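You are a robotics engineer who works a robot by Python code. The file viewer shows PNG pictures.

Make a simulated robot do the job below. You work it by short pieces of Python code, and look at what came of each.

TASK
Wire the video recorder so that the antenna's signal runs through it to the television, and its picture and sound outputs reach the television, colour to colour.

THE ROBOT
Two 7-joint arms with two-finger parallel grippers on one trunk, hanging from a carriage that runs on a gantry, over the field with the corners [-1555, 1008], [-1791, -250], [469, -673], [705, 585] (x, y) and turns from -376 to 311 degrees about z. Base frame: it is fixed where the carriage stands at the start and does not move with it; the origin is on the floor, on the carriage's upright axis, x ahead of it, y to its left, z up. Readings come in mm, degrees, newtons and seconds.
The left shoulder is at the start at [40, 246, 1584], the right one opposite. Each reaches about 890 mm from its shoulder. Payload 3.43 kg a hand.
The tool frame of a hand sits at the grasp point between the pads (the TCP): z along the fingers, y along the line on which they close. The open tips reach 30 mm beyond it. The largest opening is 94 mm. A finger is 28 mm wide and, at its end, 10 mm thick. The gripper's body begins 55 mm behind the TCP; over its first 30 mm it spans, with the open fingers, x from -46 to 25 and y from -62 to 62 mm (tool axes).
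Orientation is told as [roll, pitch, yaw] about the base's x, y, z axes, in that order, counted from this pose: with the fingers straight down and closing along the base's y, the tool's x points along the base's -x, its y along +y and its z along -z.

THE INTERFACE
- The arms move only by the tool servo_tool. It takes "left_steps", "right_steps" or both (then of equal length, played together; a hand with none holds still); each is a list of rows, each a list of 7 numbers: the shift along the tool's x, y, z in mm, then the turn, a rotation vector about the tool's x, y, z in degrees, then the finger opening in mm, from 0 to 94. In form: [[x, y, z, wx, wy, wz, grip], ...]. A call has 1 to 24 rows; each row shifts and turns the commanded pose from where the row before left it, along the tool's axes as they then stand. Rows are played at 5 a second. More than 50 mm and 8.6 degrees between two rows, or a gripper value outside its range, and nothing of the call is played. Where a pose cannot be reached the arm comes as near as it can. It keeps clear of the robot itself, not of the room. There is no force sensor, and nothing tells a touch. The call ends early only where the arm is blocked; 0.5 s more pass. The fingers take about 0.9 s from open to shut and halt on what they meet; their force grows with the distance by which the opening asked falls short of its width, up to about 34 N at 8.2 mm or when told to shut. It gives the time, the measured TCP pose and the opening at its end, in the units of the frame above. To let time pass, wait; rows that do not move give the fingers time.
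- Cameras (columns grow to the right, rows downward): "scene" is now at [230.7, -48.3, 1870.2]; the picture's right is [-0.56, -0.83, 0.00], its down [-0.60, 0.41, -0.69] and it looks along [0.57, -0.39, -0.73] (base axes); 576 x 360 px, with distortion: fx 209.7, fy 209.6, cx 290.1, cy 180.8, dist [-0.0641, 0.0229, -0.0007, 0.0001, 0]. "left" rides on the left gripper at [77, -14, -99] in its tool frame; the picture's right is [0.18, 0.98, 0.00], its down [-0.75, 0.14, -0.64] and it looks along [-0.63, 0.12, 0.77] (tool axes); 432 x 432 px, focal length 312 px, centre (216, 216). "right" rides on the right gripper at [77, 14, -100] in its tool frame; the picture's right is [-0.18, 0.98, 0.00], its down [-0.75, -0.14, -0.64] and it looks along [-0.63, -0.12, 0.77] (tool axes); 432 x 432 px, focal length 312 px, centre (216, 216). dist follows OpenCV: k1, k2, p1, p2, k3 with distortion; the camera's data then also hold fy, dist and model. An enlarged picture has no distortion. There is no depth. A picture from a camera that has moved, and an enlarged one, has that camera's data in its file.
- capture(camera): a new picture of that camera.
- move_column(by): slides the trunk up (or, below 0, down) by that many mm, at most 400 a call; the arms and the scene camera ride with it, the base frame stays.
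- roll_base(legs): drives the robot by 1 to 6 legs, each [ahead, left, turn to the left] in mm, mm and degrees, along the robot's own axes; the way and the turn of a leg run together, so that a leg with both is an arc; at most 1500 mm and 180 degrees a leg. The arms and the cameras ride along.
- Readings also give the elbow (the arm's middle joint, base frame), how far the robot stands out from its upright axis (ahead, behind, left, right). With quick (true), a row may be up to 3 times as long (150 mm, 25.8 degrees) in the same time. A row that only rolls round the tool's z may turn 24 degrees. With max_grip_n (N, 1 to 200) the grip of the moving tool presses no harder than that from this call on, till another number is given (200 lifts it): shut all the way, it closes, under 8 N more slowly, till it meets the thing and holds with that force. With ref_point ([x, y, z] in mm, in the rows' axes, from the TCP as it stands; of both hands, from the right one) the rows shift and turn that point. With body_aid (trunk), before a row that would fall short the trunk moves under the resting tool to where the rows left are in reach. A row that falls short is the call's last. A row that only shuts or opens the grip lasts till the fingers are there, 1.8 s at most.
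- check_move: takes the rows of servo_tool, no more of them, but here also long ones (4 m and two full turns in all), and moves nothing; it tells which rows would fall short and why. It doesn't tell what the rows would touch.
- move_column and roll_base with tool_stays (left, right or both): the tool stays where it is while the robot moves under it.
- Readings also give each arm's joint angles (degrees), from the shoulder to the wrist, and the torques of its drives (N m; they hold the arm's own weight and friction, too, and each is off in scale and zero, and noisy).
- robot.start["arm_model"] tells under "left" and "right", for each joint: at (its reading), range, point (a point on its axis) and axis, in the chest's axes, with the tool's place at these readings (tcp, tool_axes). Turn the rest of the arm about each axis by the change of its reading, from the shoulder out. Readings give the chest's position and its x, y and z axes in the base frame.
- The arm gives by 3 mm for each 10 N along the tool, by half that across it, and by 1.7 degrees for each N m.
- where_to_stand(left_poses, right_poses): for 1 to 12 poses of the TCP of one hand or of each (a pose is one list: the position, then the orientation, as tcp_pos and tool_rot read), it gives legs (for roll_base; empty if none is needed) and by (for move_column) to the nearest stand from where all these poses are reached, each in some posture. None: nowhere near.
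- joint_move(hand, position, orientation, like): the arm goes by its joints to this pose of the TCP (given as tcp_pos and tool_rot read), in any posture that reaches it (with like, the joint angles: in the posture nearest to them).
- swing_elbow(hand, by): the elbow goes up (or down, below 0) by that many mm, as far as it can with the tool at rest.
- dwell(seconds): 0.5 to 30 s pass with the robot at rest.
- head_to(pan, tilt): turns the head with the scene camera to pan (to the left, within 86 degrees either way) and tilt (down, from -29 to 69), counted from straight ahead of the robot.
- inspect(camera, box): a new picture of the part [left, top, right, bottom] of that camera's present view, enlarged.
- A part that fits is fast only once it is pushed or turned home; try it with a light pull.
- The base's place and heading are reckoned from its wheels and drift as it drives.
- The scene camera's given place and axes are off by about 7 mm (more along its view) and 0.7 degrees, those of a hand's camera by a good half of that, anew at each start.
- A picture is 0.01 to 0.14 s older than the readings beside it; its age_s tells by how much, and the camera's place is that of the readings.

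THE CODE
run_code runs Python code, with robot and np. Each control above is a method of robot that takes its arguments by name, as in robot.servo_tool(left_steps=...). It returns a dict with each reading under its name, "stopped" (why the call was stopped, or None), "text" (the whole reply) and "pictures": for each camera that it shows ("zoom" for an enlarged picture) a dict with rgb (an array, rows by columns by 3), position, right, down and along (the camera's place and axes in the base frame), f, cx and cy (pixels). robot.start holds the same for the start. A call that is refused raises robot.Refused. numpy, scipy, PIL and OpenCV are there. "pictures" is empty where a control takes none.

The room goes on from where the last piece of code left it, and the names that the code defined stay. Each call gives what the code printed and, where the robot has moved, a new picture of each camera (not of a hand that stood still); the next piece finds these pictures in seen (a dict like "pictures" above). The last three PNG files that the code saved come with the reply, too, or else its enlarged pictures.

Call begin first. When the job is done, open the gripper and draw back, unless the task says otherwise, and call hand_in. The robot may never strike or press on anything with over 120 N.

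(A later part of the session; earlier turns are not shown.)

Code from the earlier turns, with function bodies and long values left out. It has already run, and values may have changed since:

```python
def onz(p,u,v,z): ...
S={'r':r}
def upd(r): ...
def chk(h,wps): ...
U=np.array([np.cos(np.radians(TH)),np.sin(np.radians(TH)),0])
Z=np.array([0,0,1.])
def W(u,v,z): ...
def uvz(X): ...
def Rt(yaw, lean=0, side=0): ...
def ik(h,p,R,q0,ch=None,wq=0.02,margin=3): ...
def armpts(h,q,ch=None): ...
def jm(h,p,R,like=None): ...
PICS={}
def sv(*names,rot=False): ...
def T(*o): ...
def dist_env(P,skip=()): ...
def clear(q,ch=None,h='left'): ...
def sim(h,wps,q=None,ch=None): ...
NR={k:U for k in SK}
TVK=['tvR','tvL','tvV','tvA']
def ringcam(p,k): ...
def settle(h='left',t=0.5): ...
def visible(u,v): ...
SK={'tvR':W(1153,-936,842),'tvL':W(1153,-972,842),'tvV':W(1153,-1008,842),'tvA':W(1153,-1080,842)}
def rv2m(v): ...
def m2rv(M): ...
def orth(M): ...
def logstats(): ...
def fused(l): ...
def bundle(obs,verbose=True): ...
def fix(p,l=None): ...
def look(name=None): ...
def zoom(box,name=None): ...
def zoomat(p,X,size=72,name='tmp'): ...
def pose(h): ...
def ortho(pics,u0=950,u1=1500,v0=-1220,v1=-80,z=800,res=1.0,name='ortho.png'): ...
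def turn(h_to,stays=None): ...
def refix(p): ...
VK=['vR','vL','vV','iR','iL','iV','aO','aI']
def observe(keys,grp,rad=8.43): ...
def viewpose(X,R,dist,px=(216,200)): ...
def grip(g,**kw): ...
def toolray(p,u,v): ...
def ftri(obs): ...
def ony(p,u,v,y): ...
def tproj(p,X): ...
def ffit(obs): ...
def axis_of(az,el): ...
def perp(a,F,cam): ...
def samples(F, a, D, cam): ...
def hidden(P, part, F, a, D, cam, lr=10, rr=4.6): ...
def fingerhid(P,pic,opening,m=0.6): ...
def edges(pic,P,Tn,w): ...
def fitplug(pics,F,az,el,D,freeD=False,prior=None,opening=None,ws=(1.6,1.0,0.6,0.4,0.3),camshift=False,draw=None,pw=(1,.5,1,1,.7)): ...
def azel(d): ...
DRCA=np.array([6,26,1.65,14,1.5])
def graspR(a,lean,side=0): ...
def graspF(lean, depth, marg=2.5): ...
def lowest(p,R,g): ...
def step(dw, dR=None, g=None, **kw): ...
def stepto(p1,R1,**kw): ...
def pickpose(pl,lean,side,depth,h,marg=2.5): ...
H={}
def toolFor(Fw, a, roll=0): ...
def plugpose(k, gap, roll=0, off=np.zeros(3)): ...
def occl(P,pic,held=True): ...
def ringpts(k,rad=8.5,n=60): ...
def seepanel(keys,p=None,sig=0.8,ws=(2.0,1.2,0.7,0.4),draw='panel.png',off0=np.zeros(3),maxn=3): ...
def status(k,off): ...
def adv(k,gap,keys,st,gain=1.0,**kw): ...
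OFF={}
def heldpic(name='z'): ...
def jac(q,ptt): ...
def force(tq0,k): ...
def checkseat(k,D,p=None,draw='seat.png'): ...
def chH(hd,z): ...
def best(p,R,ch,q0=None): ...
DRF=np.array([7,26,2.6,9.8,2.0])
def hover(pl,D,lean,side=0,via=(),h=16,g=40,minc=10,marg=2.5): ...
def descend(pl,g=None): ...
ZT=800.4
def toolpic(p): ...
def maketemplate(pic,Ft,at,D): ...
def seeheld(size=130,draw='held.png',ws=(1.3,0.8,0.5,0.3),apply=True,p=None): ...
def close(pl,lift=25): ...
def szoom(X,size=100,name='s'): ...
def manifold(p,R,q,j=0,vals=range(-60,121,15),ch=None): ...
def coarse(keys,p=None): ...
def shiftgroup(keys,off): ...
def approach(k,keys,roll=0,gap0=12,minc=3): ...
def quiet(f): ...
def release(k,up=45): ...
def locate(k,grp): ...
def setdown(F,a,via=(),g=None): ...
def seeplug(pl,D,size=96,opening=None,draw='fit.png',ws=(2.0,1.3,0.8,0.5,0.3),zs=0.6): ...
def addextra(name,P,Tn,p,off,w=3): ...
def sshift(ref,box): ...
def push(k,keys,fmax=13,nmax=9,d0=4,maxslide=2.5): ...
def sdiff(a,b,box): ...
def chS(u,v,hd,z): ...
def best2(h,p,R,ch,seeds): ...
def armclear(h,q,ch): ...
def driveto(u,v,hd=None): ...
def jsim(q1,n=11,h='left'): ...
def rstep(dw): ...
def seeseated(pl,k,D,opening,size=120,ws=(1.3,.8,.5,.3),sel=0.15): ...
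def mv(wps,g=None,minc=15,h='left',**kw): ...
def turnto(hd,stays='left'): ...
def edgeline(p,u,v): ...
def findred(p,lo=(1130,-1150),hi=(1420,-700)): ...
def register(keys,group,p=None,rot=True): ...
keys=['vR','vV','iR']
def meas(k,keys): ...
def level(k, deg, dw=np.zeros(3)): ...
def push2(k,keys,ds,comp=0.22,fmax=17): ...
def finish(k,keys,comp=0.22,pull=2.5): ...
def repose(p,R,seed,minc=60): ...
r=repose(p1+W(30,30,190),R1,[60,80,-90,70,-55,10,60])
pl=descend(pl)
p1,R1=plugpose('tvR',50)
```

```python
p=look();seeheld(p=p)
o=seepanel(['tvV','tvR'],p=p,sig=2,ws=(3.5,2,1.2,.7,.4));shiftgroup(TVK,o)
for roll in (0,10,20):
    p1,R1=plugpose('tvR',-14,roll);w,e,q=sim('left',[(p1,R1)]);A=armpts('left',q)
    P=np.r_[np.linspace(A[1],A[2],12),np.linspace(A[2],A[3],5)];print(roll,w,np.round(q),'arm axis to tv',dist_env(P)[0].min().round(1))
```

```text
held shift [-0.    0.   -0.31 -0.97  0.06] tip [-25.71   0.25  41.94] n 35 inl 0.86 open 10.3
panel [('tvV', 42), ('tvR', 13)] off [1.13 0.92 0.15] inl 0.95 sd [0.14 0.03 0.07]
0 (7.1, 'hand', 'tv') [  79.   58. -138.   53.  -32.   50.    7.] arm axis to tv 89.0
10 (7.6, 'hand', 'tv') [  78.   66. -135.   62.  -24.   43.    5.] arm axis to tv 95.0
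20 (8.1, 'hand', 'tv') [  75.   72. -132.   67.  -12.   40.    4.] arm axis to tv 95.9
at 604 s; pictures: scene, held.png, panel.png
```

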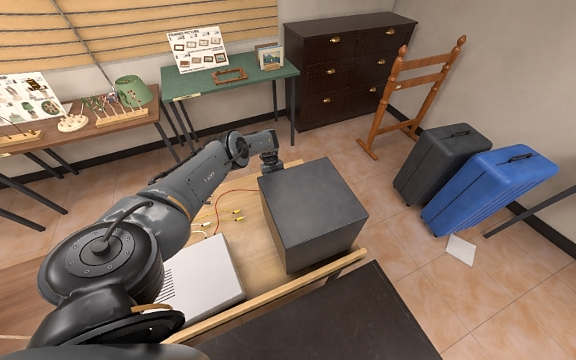

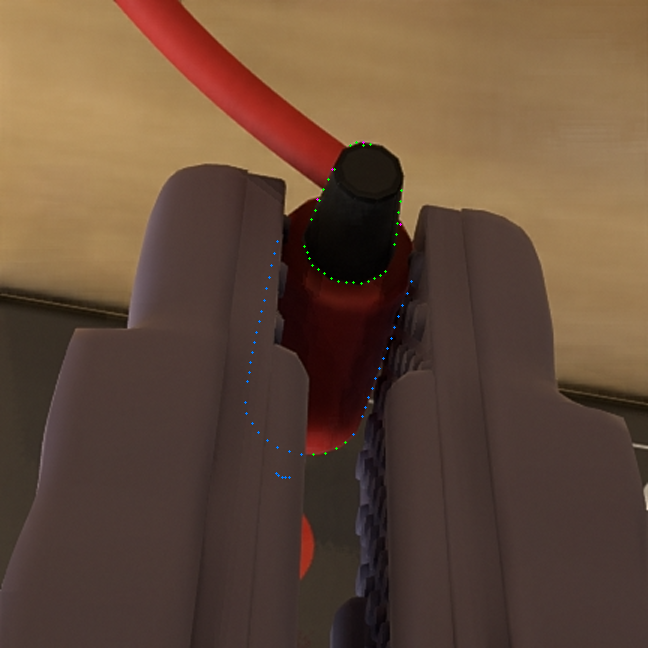

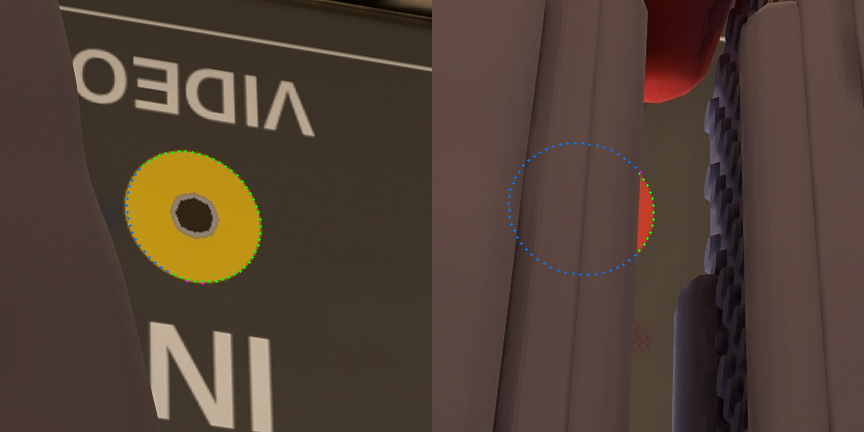

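```python
def push2(k,keys,ds,comp=0.2,fmax=16):
    home=H['D'][3]
    for i,d in enumerate(ds):
        st=S['st'];g0=st[0];ex=np.cross(Z,NR[k])
        corr=-(0.6*st[1]*ex+0.6*st[2]*Z) if st[0]>0 else -np.clip(0.25*S['F'][1],-1,1)*ex*(abs(S['F'][1])>1.2)
        rot=comp*d*(1 if S['F'][0]>2.5 else 0.2)+np.clip(-0.6*S['tilt'][1],-1.2,1.2)
        level(k,rot,-d*NR[k]+corr);S['cmd']-=d;st=meas(k,keys)
        if S['F'][0]>11 and st[0]<-home+0.6 and st[0]>g0-0.6: print('home');return True
        if S['F'][0]>fmax or abs(H['x'][3])>7 or abs(H['x'][0])>2.5 or (st[0]>-2 and S['F'][0]>9): return False
    return False
def start(k,keys,roll=0):
    st=approach(k,keys,roll)
    if st is None:return False
    S['off']=OFF.get(k,np.zeros(3));meas(k,keys);S['cmd']=S['st'][0];return np.abs(S['st'][1:]).max()<0.9
keys=['tvR','tvV','tvL']
if start('tvR',keys,8): ok=push2('tvR',keys,[4,4,4,4,3,3,3,2.5,2.5])
```

```text
at [1199.24 -937.35  862.32] err [ 0.31 -0.03 -0.75] 0.4 clr (33.5, 'hand', 'tv') (34.2, 'hand', 'tv') J [  70   63 -123   50  -35   48   -4] open 10.3
panel [('tvR', 18), ('tvV', 60)] off [ 0.19  0.75 -0.06] inl 0.90 sd [0.12 0.04 0.06]
  tip gap/side/up [11.87 -0.99 -0.59] axis side/up deg -0.3 0.0
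step [-6.83  0.9   0.61] [ 0.06 -0.04 -0.34]
panel [('tvR', 8), ('tvV', 60)] off [1.07 1.74 0.07] inl 0.88 sd [0.31 0.12 0.15]
  tip gap/side/up [ 4.65 -0.99 -0.11] axis side/up deg 0.2 -0.0
panel [('tvR', 5), ('tvV', 60)] off [1.2  1.89 0.73] inl 0.92 sd [0.31 0.12 0.15]
  tip gap/side/up [ 2.68 -0.34 -0.2 ] axis side/up deg 0.2 0.0
  tq [13.61, 6.07, 5.77, -3.25, 0.29, 0.59, 0.0] open 10.3
  held shift [-0.01  0.01 -0.23 -1.06 -0.04] tip [-25.74   0.21  41.97] n 35 inl 0.74 open 10.3
cmd 2.7 tip [ 2.33 -0.46 -0.41] tilt [0.3 0.1] F [-0.9  0.   1.3] slip [-0.02  0.02 -0.21 -1.06 -0.01] off [1.47 2.01 0.87]
cmd -1.7 tip [-2.23 -0.14 -0.79] tilt [-0.1 -0.1] F [-0.5 -0.1  0.4] slip [-0.    0.04 -0.2  -0.83  0.33] off [1.81 1.47 0.46]
cmd -5.7 tip [-5.05 -0.68 -0.54] tilt [-0.3 -0.2] F [2.1 1.1 0.6] slip [-0.05  0.05 -0.15 -0.8   0.42] off [0.79 2.1  0.35]
cmd -9.7 tip [-8.18 -0.13 -0.08] tilt [-0.3 -0.2] F [2.6 0.2 0.6] slip [-0.14  0.02 -0.05 -0.75  0.3 ] off [ 0.52  1.5  -0.51]
cmd -13.7 tip [-9.62 -0.19 -0.22] tilt [-0.9 -1.5] F [5.8 2.1 2.4] slip [-0.1   0.07 -0.17  1.47  0.34] off [ 0.62  1.49 -0.19]
cmd -16.7 tip [-10.26  -0.18  -0.08] tilt [-0.9 -1. ] F [8.7 2.5 1.2] slip [-0.04  0.04 -0.28  2.23  0.38] off [0.33 1.52 0.19]
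cmd -19.7 tip [-13.77  -0.39  -0.39] tilt [-1.  -1.2] F [8.9 1.8 1.7] slip [-0.15  0.08 -0.12  3.62  0.4 ] off [ 0.61  1.06 -0.09]
cmd -22.7 tip [-15.07  -0.42  -0.28] tilt [-0.9 -0.5] F [10.6  0.9  2.1] slip [-0.13  0.07 -0.17  4.09  0.39] off [ 0.35  1.91 -0.74]
cmd -25.2 tip [-15.09  -0.45  -0.28] tilt [-1.2 -0.3] F [14.4  1.5  4.2] slip [-0.14  0.08 -0.17  4.17  0.36] off [0.58 1.52 0.5 ]
home
at 616 s; pictures: scene, left, panel.png, held.png
```

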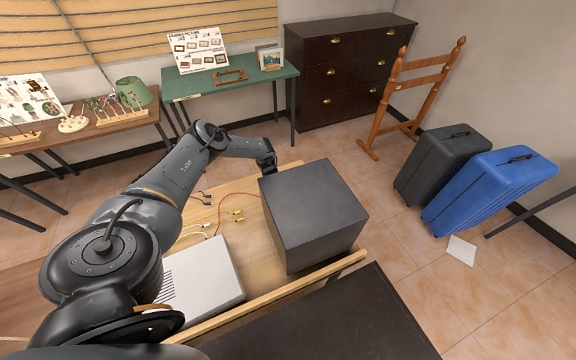

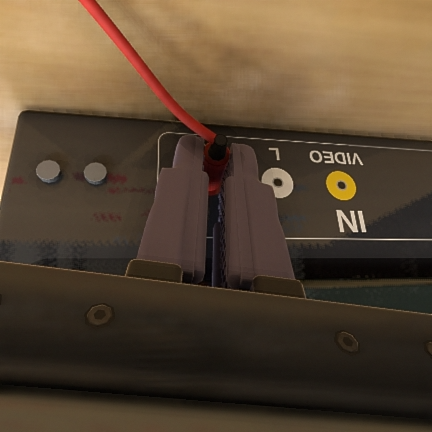

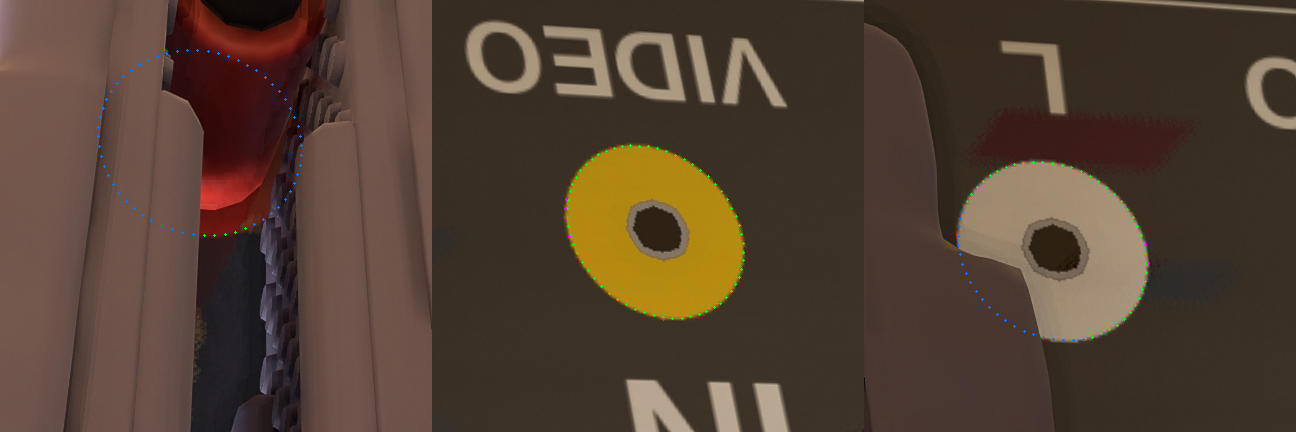

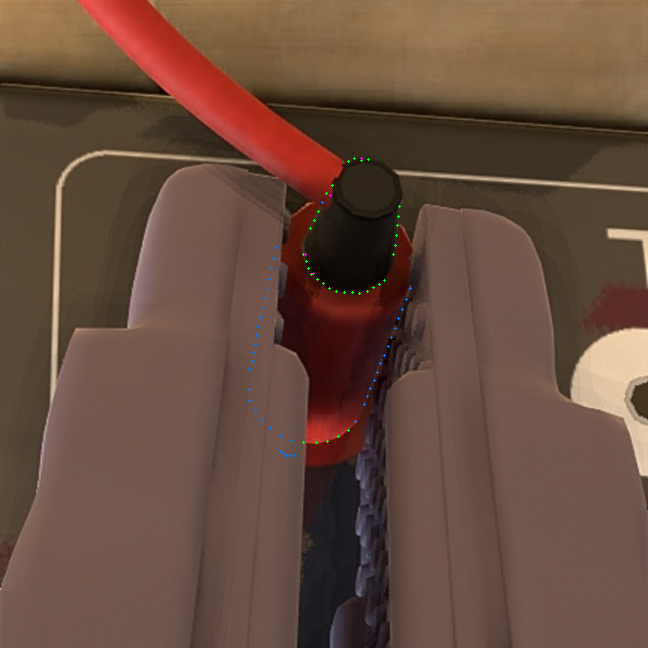

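```python
if finish('tvR',keys):
    release('tvR',up=35)
    mv([(W(1260,-960,920),Rt(-180,-15,-5))],g=94)
    p=look();zoomat(p,SK['tvR']+15*NR['tvR'],100,'z');sv('z')
    register(['tvL','tvV'],TVK,p,rot=False)
    if mv([(W(1290,-860,1000),Rt(-178,5)),(W(1280,-640,1030),Rt(-178,20))]): look('m1')
    o=ortho([PICS['m1']],u0=1080,u1=1450,v0=-950,v1=-380,res=0.6,z=804)
```

```text
cmd -15.4 tip [-15.1   -0.32  -0.28] tilt [-0.5 -0.7] F [ 2.1 -0.9  0.6] slip [-0.15  0.07 -0.14  3.88  0.35] off [ 0.44  1.45 -0.07]
cmd -11.9 tip [-15.02  -0.33  -0.14] tilt [-0.4  1. ] F [-2.9 -1.8 -0.7] slip [-0.14  0.07  0.02  1.88  0.38] off [ 0.17  1.69 -0.18]
at [1259.   -959.04  919.75] err [-1.    0.96 -0.25] 0.3 clr (81.4, 'hand', 'tv') (79.1, 'hand', 'tv') J [  81   61 -129   43  -47   44   -7] open 93.9
tvL [-0.95  1.33  0.  ] r 8.62
tvV [-1.01  1.31  0.  ] r 8.61
shift [-0.98  1.32  0.  ] turn 0.00
at [1281.29 -640.31 1030.97] err [ 1.29 -0.31  0.97] 0.3 clr (84.1, 'hand', 'tv') (170.9, 'hand', 'tv') J [  84  128 -103  112  -65  -22  -21] open 93.9
at 628 s; pictures: scene, left, held.png, z.png, ortho.png
```

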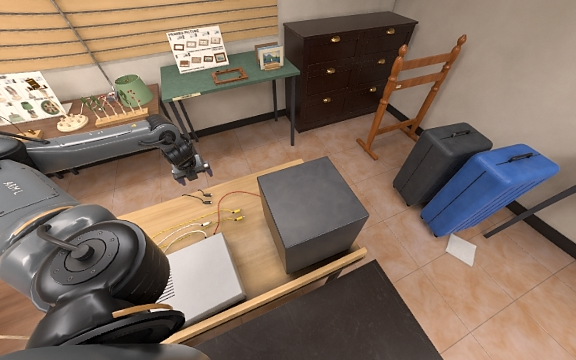

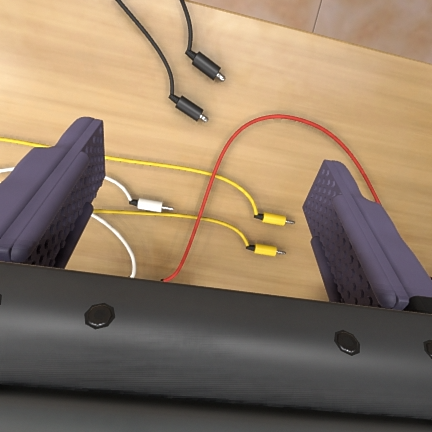

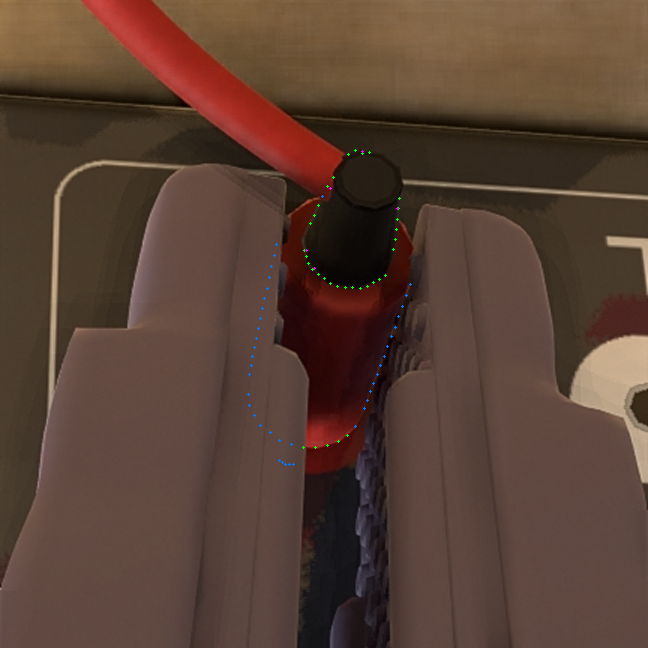

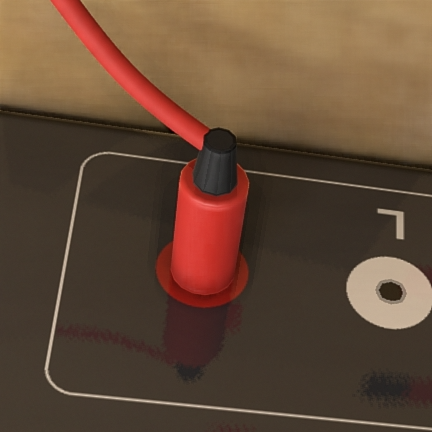

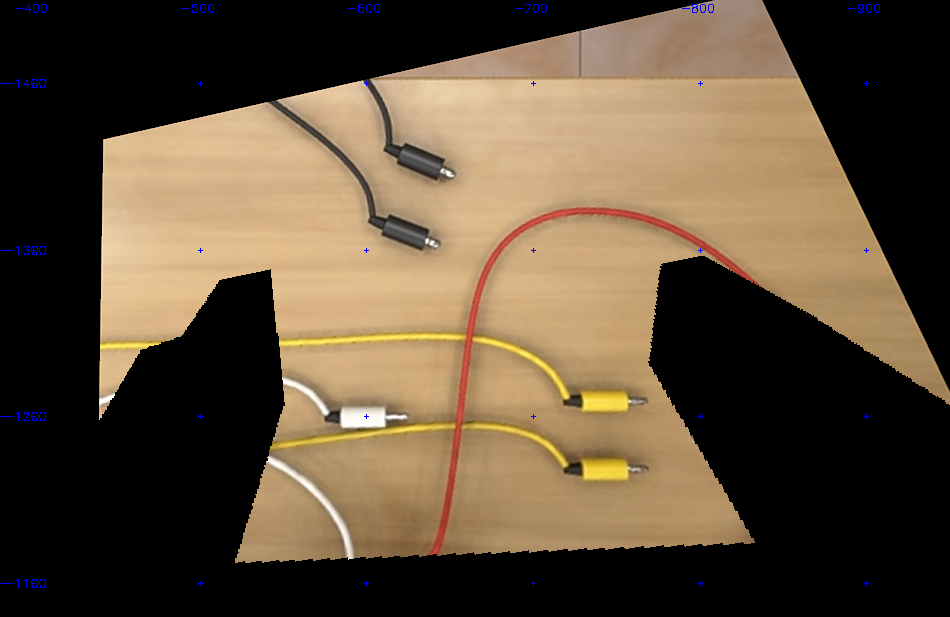

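```python
blk=dict(F=W(1347,-645,807.4),a=axis_of(-113,0))
H.update(D=DRF,Ft=graspF(26,6.4,2)[0],at=graspF(26,6.4,2)[1])
tg={'pick':pickpose(blk,26,0,6.4,0,2),'tvA10':plugpose('tvA',12,10),'tvA20':plugpose('tvA',12,20),'tvA20in':plugpose('tvA',-10,20),'tvA30':plugpose('tvA',12,30)}
H['D']=None
for n,(p_,R_) in tg.items():
    print(n,uvz(p_-190*R_[:,2]))
    for hd,zc in [(-86,1320),(-95,1320),(-102,1320)]:
        ch=chS(575,-570,hd,zc);b=best2('left',p_,R_,ch,([30,80,-90,50,-20,45,0],[70,70,-100,55,-60,25,-30]));print('  ',hd,zc,[(q,armclear('left',q,ch)) for c,q in b])
print(S['r']['chest position'])
```

```text
pick [1390.38 -542.8  1004.87]
   -86 1320 [([-21, 84, -79, 45, 46, 42, 92], (156, 'table')), ([-17, 83, -85, 44, 49, 42, 94], (151, 'table'))]
   -95 1320 [([-56, 71, -44, 35, 52, 47, 95], (152, 'table')), ([-54, 71, -46, 34, 54, 47, 97], (152, 'table'))]
   -102 1320 [([-58, 58, -33, 23, 51, 57, 94], (151, 'table')), ([-58, 58, -33, 23, 51, 57, 94], (151, 'table'))]
tvA10 [ 1274.45 -1053.73  1030.34]
   -86 1320 []
   -95 1320 [([68, 56, -127, 26, -30, 65, 5], (27, 'tv')), ([66, 54, -124, 22, -35, 66, 0], (22, 'tv'))]
   -102 1320 [([63, 68, -116, 33, -37, 60, -2], (37, 'tv')), ([60, 65, -111, 27, -44, 61, -10], (32, 'tv'))]
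tvA20 [ 1275.37 -1020.49  1021.43]
   -86 1320 [([69, 48, -122, 26, -25, 61, 3], (23, 'tv')), ([67, 46, -119, 21, -31, 62, -2], (20, 'tv'))]
   -95 1320 [([63, 65, -107, 38, -34, 53, -6], (38, 'tv')), ([59, 62, -98, 31, -45, 52, -18], (36, 'tv'))]
   -102 1320 [([49, 76, -94, 45, -31, 51, -6], (38, 'tv')), ([43, 74, -81, 40, -43, 49, -16], (43, 'tv'))]
tvA20in [ 1253.37 -1019.88  1021.43]
   -86 1320 [([70, 51, -115, 35, -34, 52, -4], (18, 'tv')), ([67, 49, -107, 28, -44, 52, -13], (23, 'tv'))]
   -95 1320 [([61, 68, -100, 45, -38, 46, -9], (34, 'tv')), ([56, 66, -88, 41, -48, 43, -18], (35, 'tv'))]
   -102 1320 [([45, 79, -88, 53, -32, 46, -4], (30, 'tv')), ([45, 79, -87, 53, -32, 46, -5], (31, 'tv'))]
tvA30 [1276.23 -989.3  1006.88]
   -86 1320 [([63, 56, -105, 36, -26, 51, -7], (25, 'tv')), ([61, 53, -95, 29, -39, 51, -20], (29, 'tv'))]
   -95 1320 [([50, 72, -91, 47, -24, 48, -7], (39, 'tv')), ([44, 70, -77, 43, -36, 46, -18], (41, 'tv'))]
   -102 1320 [([30, 81, -81, 54, -8, 48, 4], (31, 'tv')), ([32, 81, -83, 54, -7, 48, 5], (31, 'tv'))]
[459.6, -668.8, 1360.7]
at 628 s; pictures: none, as the robot has not moved
```

```python
mv([(W(1300,-660,1000),graspR(axis_of(-125,0),10))],g=40)
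turnto(-68)
pl=hover(blk,DRF,26,marg=2.0)
```

```text
at [1299.86 -660.92 1001.14] err [-0.14 -0.92  1.14] 0.3 clr (183.3, 'hand', 'tv') (204.5, 'hand', 'tv') J [  91  118 -109   85  -69   11   18] open 40.4
None [457.8, -665.9, -78.8] [1300.41 -661.58  999.79] [86.6, 90.2, -104.5, 80.4, -68.1, 12.0, 24.7] []
clearance at grasp ((74.1, 'hand', 'table'), np.float64(0.0), array([  44.42,   71.89, -103.96,   41.79,  -15.33,   48.72,   44.56]))
at [1357.07 -621.05  849.12] err [-0.77 -1.58 -0.99] 0.3 clr (90.1, 'hand', 'table') (88.3, 'hand', 'table') J [  51   75 -111   47  -13   48   47] open 40.4
plug [1347.56 -645.73  807.  ] az -112.2 el -0.1 n 45 inl 0.93 tool [-5.59  0.31 49.84] [-0.9   0.01  0.44]
at 635 s; pictures: scene, right, left, fit.png
```

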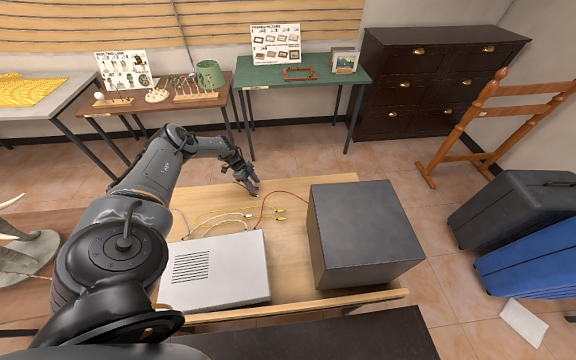

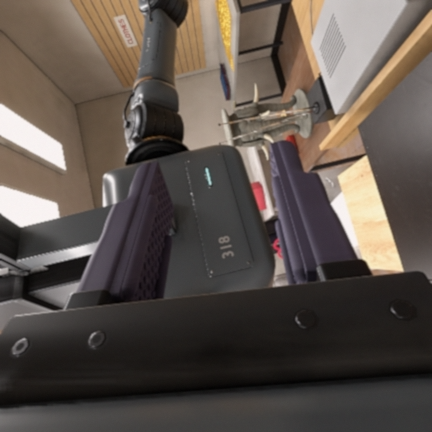

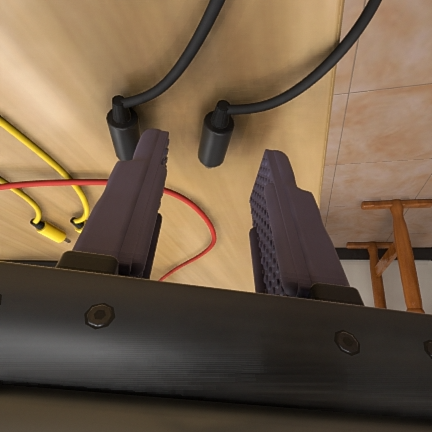

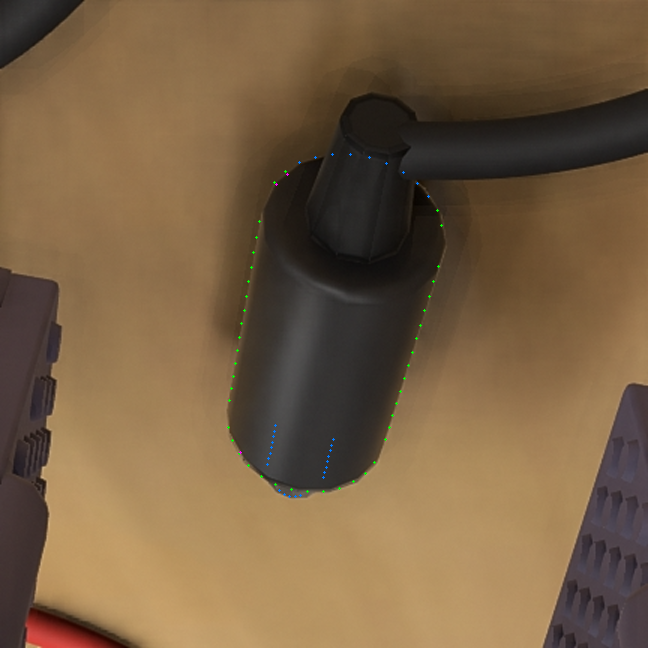

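```python
pl=descend(pl);close(pl,lift=30)
p,R=pose('left')
mv([(W(1340,-700,930),R),(W(1330,-820,940),graspR(axis_of(-140,0),22))],step=10,ang=3)
z=szoom(W(1330,-650,850),100)
```

```text
step [  0.41   0.81 -11.6 ] [0.15 0.18 0.79]
plug [1347.98 -645.41  806.75] az -112.3 el -0.1 n 45 inl 0.87 tool [-11.68  -0.08  40.2 ] [-0.9  -0.    0.44]
step [-0.22 -0.39 -4.26] [ 0.05 -0.11 -0.12]
plug [1347.93 -644.68  806.86] az -112.5 el -0.1 n 45 inl 0.91 tool [-13.02   0.82  36.43] [-0.9  -0.01  0.44]
want (array([-13.22,   0.  ,  36.16]), array([-0.9 ,  0.  ,  0.44]))
opening 12.1
  held shift [ 0.24 -0.63  0.06 -0.36  0.61] tip [-21.64   0.41  40.67] n 35 inl 1.00 open 12.1
  held shift [ 0.33 -0.61  0.14 -0.94  0.29] tip [-21.68   0.28  40.49] n 33 inl 0.67 open 12.1
at [1329.86 -819.93  941.07] err [-0.14  0.07  1.07] 0.2 clr (137.1, 'hand', 'table') (150.9, 'hand', 'tv') J [  83   53 -132   36  -44   55   22] open 12.1
at 651 s; pictures: scene, left, fit.png, held.png, s.png
```

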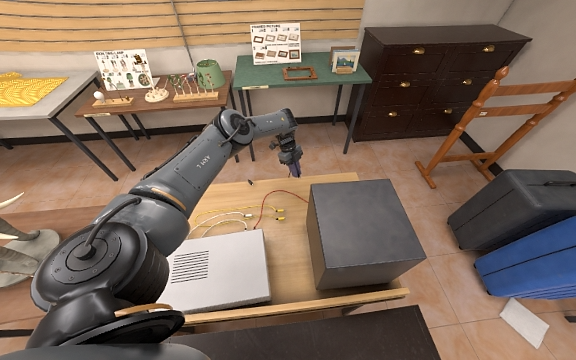

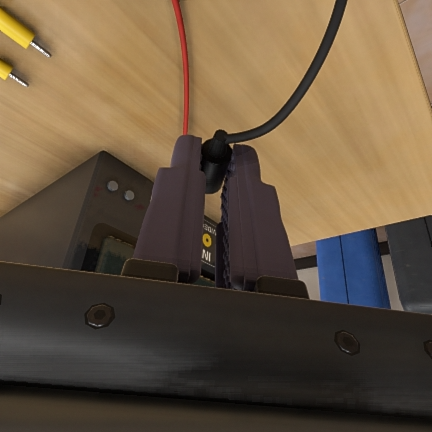

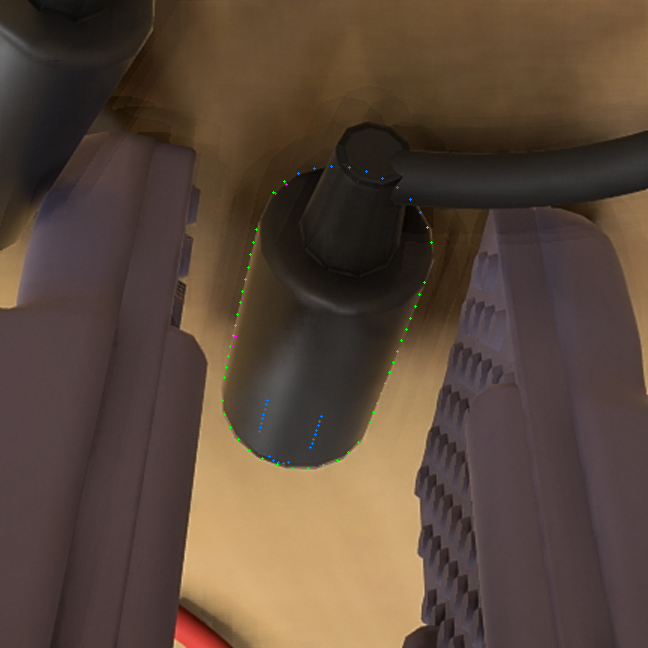

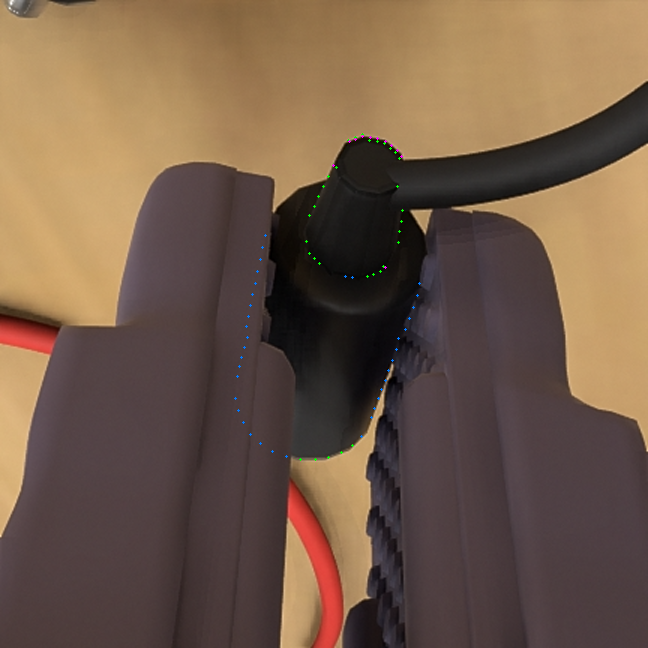

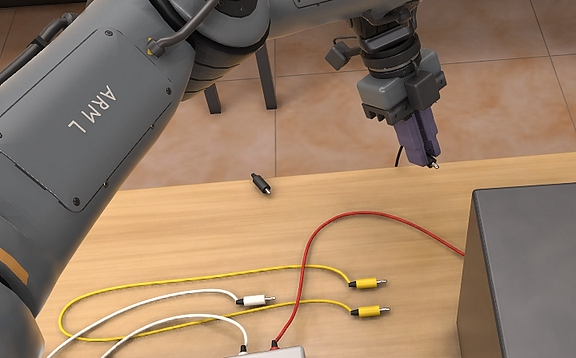

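```python
Xb=onz(z,261,184,807);print(uvz(Xb))
a=szoom(Xb,40,'s1');upd(robot.dwell(seconds=3));b=szoom(Xb,40,'s2')
print([uvz(onz(b,*uv,800.4)) for uv in [(20,175),(560,150)]])
```

```text
[1364.23 -602.56  807.  ]
[array([1391.88, -447.46,  800.4 ]), array([1376.56, -752.73,  800.4 ])]
at 654 s; pictures: scene, s1.png, s2.png
```

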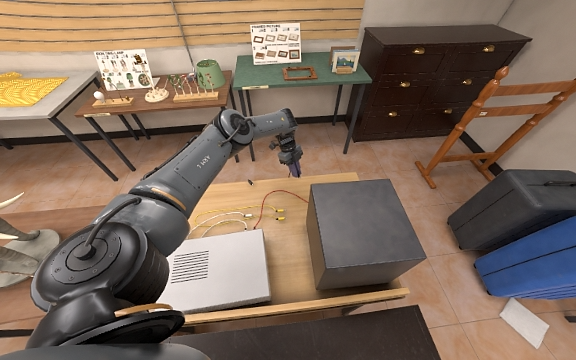

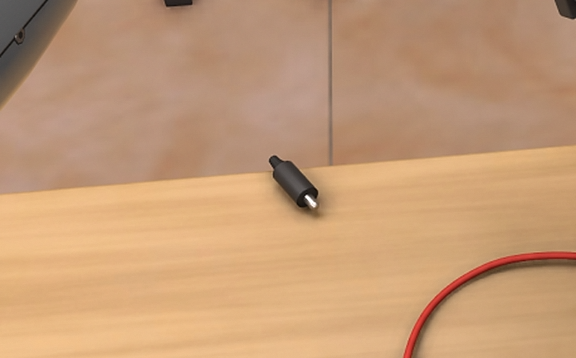

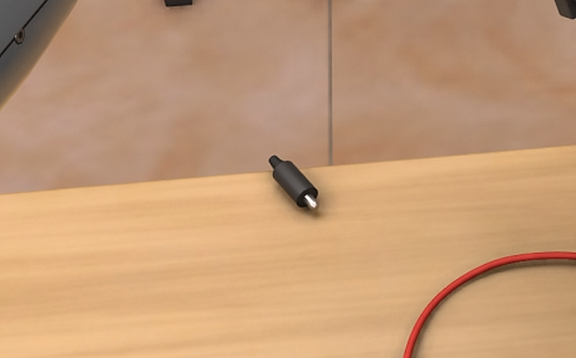

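```python
mv([(W(1280,-830,1000),graspR(axis_of(-140,0),22))],step=5,ang=2)
a=szoom(Xb,40,'s1')
turnto(-97)
r=upd(robot.head_to(pan=85,tilt=52))
b=szoom(Xb,40,'s2');print(armpts('left',S['r']['left_joint angles']))
```

```text
at [1279.06 -831.11 1000.94] err [-0.94 -1.11  0.94] 0.4 clr (102.3, 'hand', 'tv') (100.6, 'hand', 'tv') J [  95   64 -123   61  -58   36   21] open 12.1
None [457.4, -669.4, -107.8] [1277.4  -837.7  1000.66] [98.0, 112.6, -113.5, 70.2, -71.6, 24.1, 5.7] []
[[ 812.74 -644.46 1359.1 ]
 [1146.99 -586.54 1332.37]
 [1327.41 -792.69 1254.84]
 [1331.94 -793.21 1176.76]
 [1277.62 -837.74 1000.22]]
at 663 s; pictures: scene, right, left, s1.png, s2.png
```

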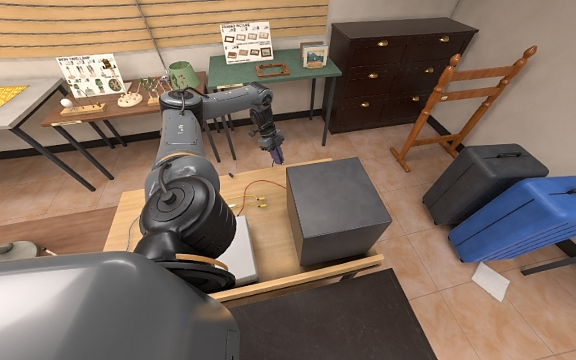

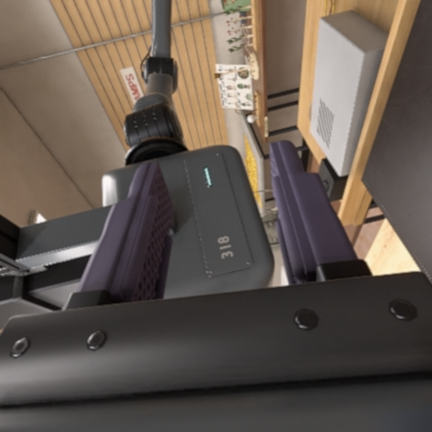

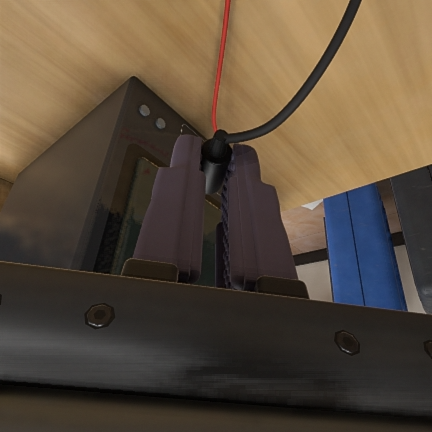

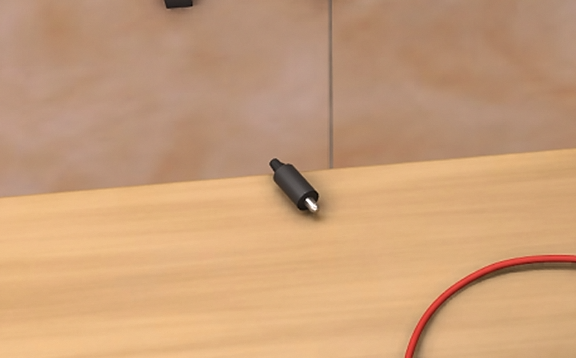

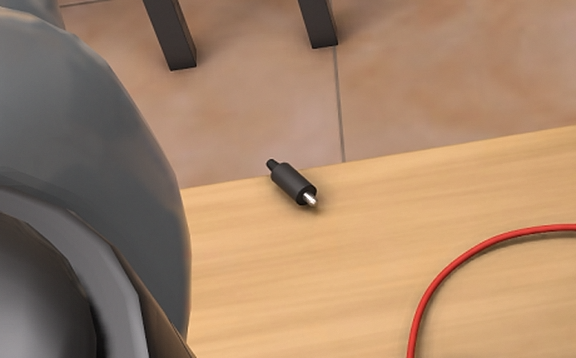

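```python
p1,R1=plugpose('tvA',30,20)
r=upd(robot.move_column(by=-40,tool_stays='left'))
mv([(W(1265,-950,970),graspR(axis_of(-165,0),24,10))],step=5,ang=2)
a=szoom(Xb,40,'s1')
print(uvz(p1),sim('left',[(p1+10*Z,R1)]))
```

```text
at [1264.8  -949.89  969.79] err [-0.2   0.11 -0.21] 0.4 clr (88.1, 'hand', 'tv') (86.9, 'hand', 'tv') J [  84   95 -109   60  -62   38  -10] open 12.1
[ 1207.88 -1076.49   861.42] ((43.0, 'hand', 'tv'), np.float64(0.0), array([  62.54,   69.17, -110.72,   38.2 ,  -28.43,   55.45,   -2.66]))
at 670 s; pictures: scene, right, left, s1.png
```

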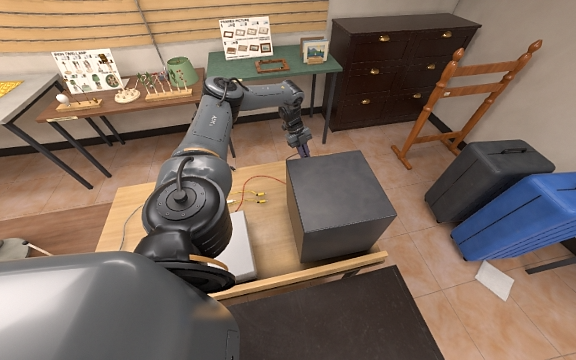

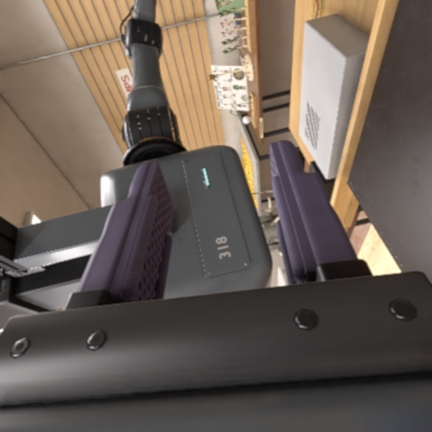

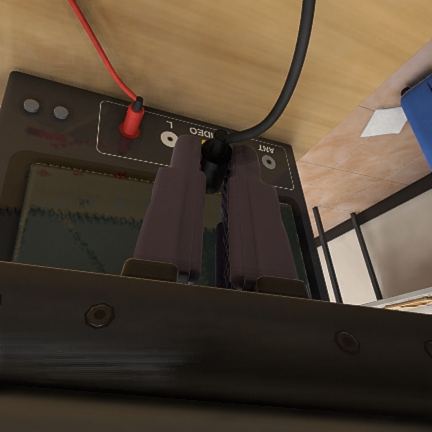

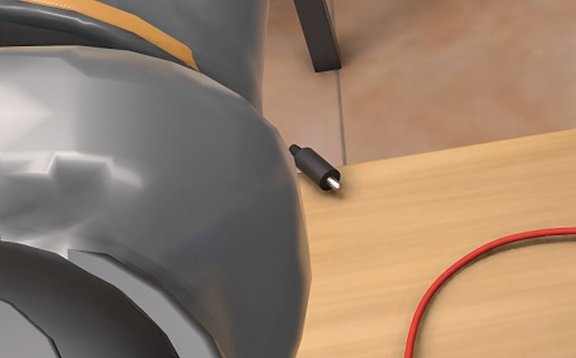

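```python
mv([(W(1265,-840,1030),graspR(axis_of(-150,0),22,0))],step=5,ang=2)
a=szoom(Xb+W(10,-20,0),40,'s1')
```

```text
at [1265.72 -840.67 1030.01] err [ 0.72 -0.67  0.01] 0.3 clr (87.1, 'hand', 'tv') (102.3, 'hand', 'tv') J [ 66 113 -89  77 -70  36   4] open 12.1
at 676 s; pictures: scene, left, s1.png
```

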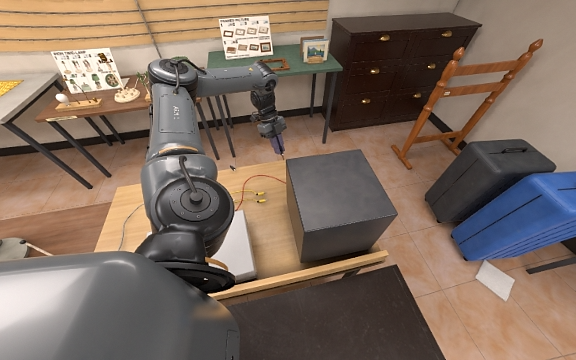

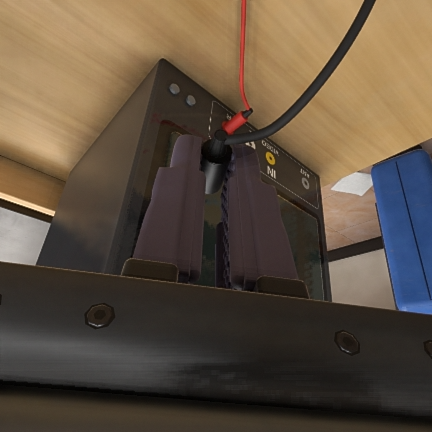

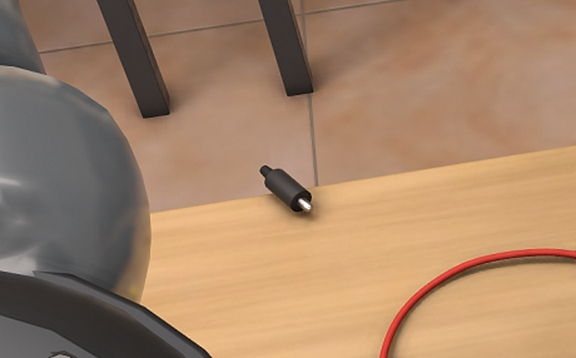

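```python
a_=axis_of(180,0);p1,R1=toolFor(W(1090,-762,ZT+7),a_)
print(uvz(p1));wps=[(W(1230,-775,1040),graspR(axis_of(-170,0),24)),(W(1150,-762,1010),R1),(p1+80*Z+10*U,R1)]
print(sim('left',wps+[(p1,R1)]));chk('left',wps+[(p1,R1)])
```

```text
[1117.12 -761.63  834.73]
((22.2, 'hand', 'tv'), np.float64(0.0), array([  72.9 ,  106.4 , -130.06,   95.33,  -35.8 ,   25.54,   -5.72]))
every row is in reach
at 676 s; pictures: scene
```

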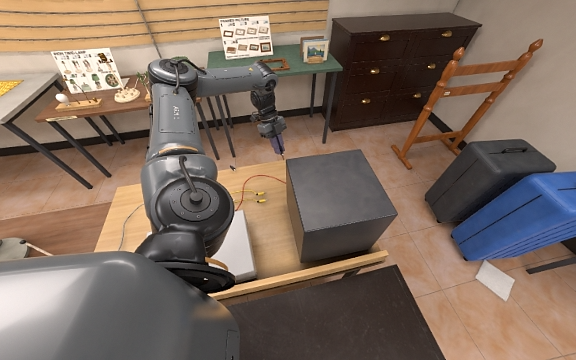

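```python
mv(wps[:2],step=5,ang=2)
a=szoom(Xb+W(10,-20,0),40,'s1')
mv([wps[2],(p1+10*Z,R1)],step=5,ang=2)
a=szoom(W(1280,-700,807),70,'s2')
```

```text
at [1148.57 -761.39 1010.41] err [-1.43  0.61  0.41] 0.1 clr (30.3, 'hand', 'tv') (31.3, 'hand', 'tv') J [ 62 124 -94 105 -64  33 -12] open 12.1
at [1118.68 -761.72  844.26] err [ 1.56 -0.09 -0.47] 0.4 clr (22.4, 'hand', 'tv') (21.9, 'hand', 'tv') J [  68  107 -125   96  -36   27   -5] open 12.1
at 692 s; pictures: scene, left, s1.png, s2.png
```

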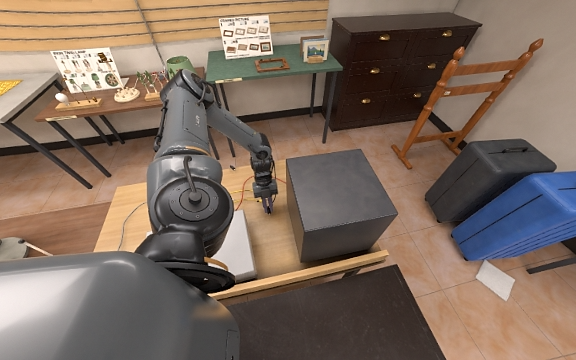

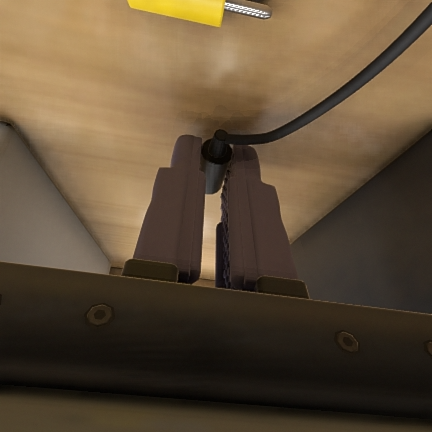

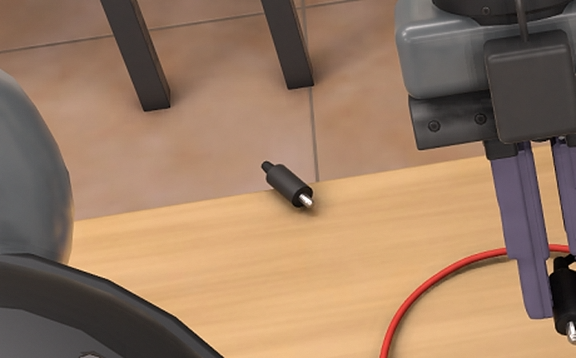

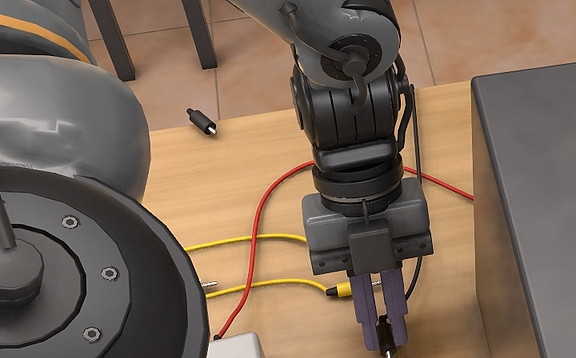

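```python
look();stepto(p1+0.3*Z,R1,step=4);grip(22);upd(robot.dwell(seconds=1.5));look();heldpic('h0');H['D']=None
p,R=pose('left');step(-25*R[:,2],step=8);upd(robot.dwell(seconds=1.5));look('h1')
a=szoom(W(1280,-700,807),70,'s2');sv('h0')
```

```text
step [-1.66 -0.27 -8.57] [-0.24 -0.3   0.05]
at 700 s; pictures: scene, left, s2.png, h0.png
```

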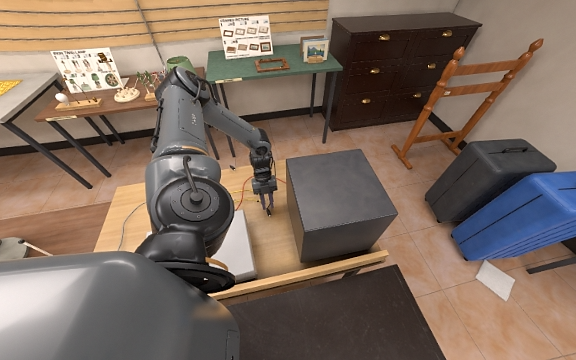

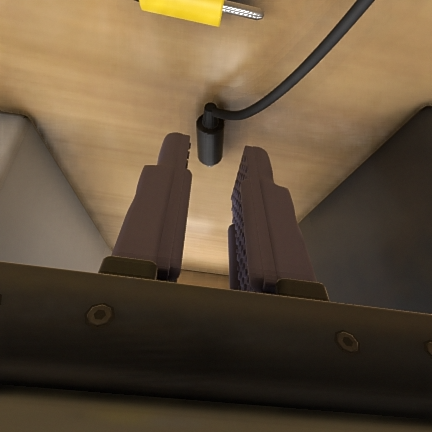

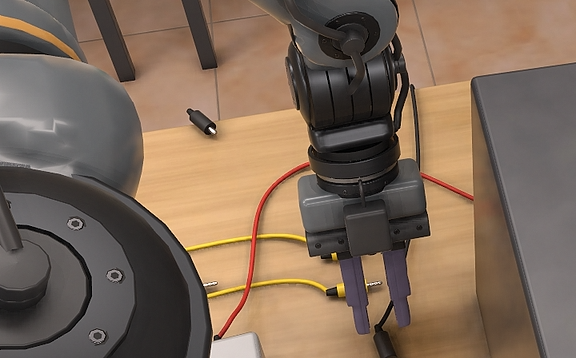

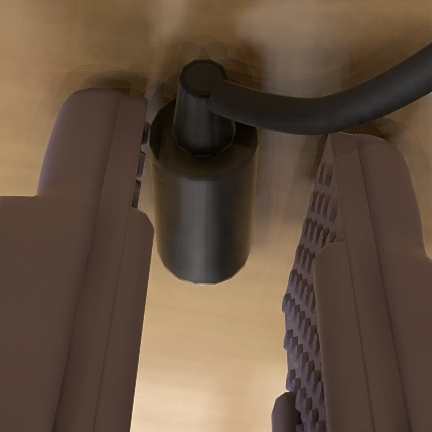

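```python
p,R=pose('left')
mv([(p+W(50,0,110),R),(W(1300,-680,990),graspR(axis_of(-160,0),5))],g=40,step=25)
turnto(-66)
r=upd(robot.head_to(pan=62,tilt=55))
if mv([(W(1370,-640,900),graspR(axis_of(-150,0),-8))]):
    p=look('e0');zoomat(p,W(1395,-632,807),110,'e0z');sv('e0z')
```

```text
at [1301.26 -680.2   990.47] err [ 1.26 -0.2   0.47] 0.4 clr (23.1, 'hand', 'tv') (175.9, 'hand', 'tv') J [  62  127 -103   88  -55   23   -8] open 40.2
None [460.2, -670.7, -76.6] [1300.2  -679.83  990.39] [62.3, 81.0, -68.6, 74.5, -83.9, 2.8, -10.7] []
at [1368.96 -640.26  899.71] err [-1.04 -0.26 -0.29] 0.2 clr (152.8, 'hand', 'table') (152.4, 'hand', 'table') J [ 54  75 -73  60 -69  -6 -10] open 40.2
at 710 s; pictures: scene, right, left, e0z.png
```

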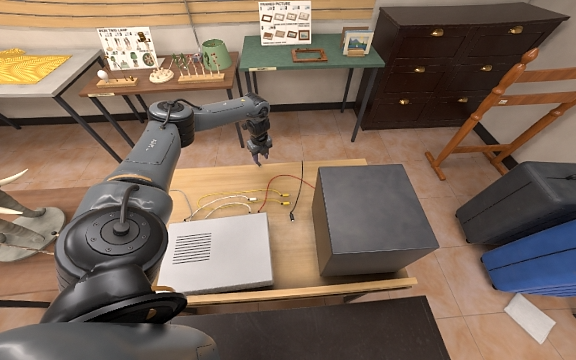

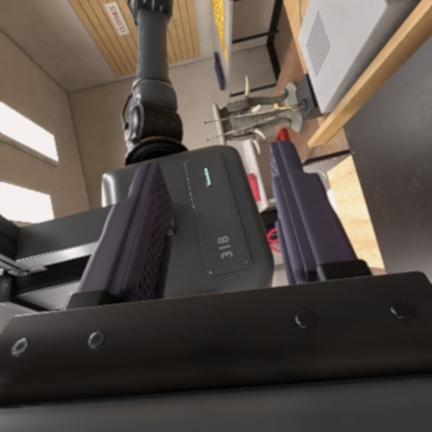

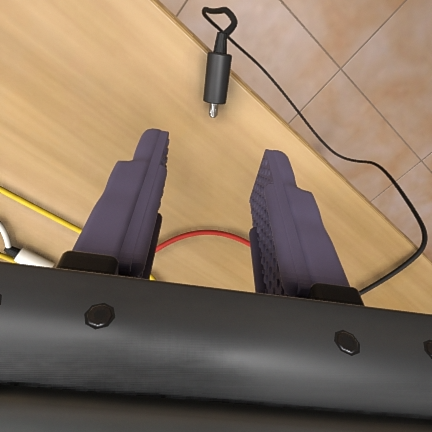

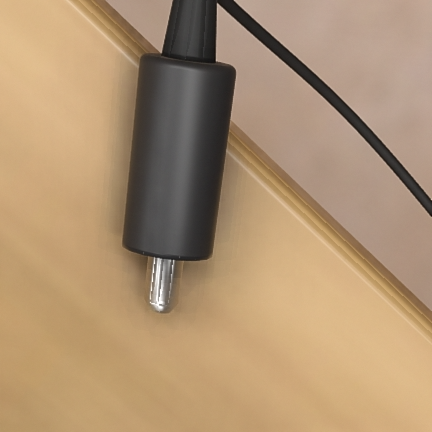

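```python
p=PICS['e0z'];t_=onz(p,161,313,807.4);b_=onz(p,187,58,807.4);a=(t_-b_)/np.linalg.norm(t_-b_);print(uvz(t_),uvz(b_),azel(a))
pl=dict(F=t_-9.8*a,a=a)
pl=hover(pl,DRF,0)
if pl is not None and pl['inl']>0.85:
    pl=descend(pl,g=24);close(pl,lift=15)
```

```text
[1378.69 -634.61  807.4 ] [1408.29 -614.53  807.4 ] (np.float64(-145.8467004801496), np.float64(0.0))
clearance at grasp ((88.0, 'hand', 'table'), np.float64(0.1), array([  59.26,   56.06, -100.66,   19.19,  -59.06,   26.75,  -17.31]))
at [1401.02 -618.45  846.46] err [ 0.57  1.4  -0.54] 0.5 clr (104.0, 'hand', 'table') (103.1, 'hand', 'table') J [ 59  56 -91  15 -66  20 -25] open 40.2
plug [1385.94 -628.9   806.56] az -146.7 el -0.0 n 55 inl 0.76 tool [-17.92   0.05  39.59] [-1.   -0.02  0.  ]
at 712 s; pictures: scene, left, fit.png
```

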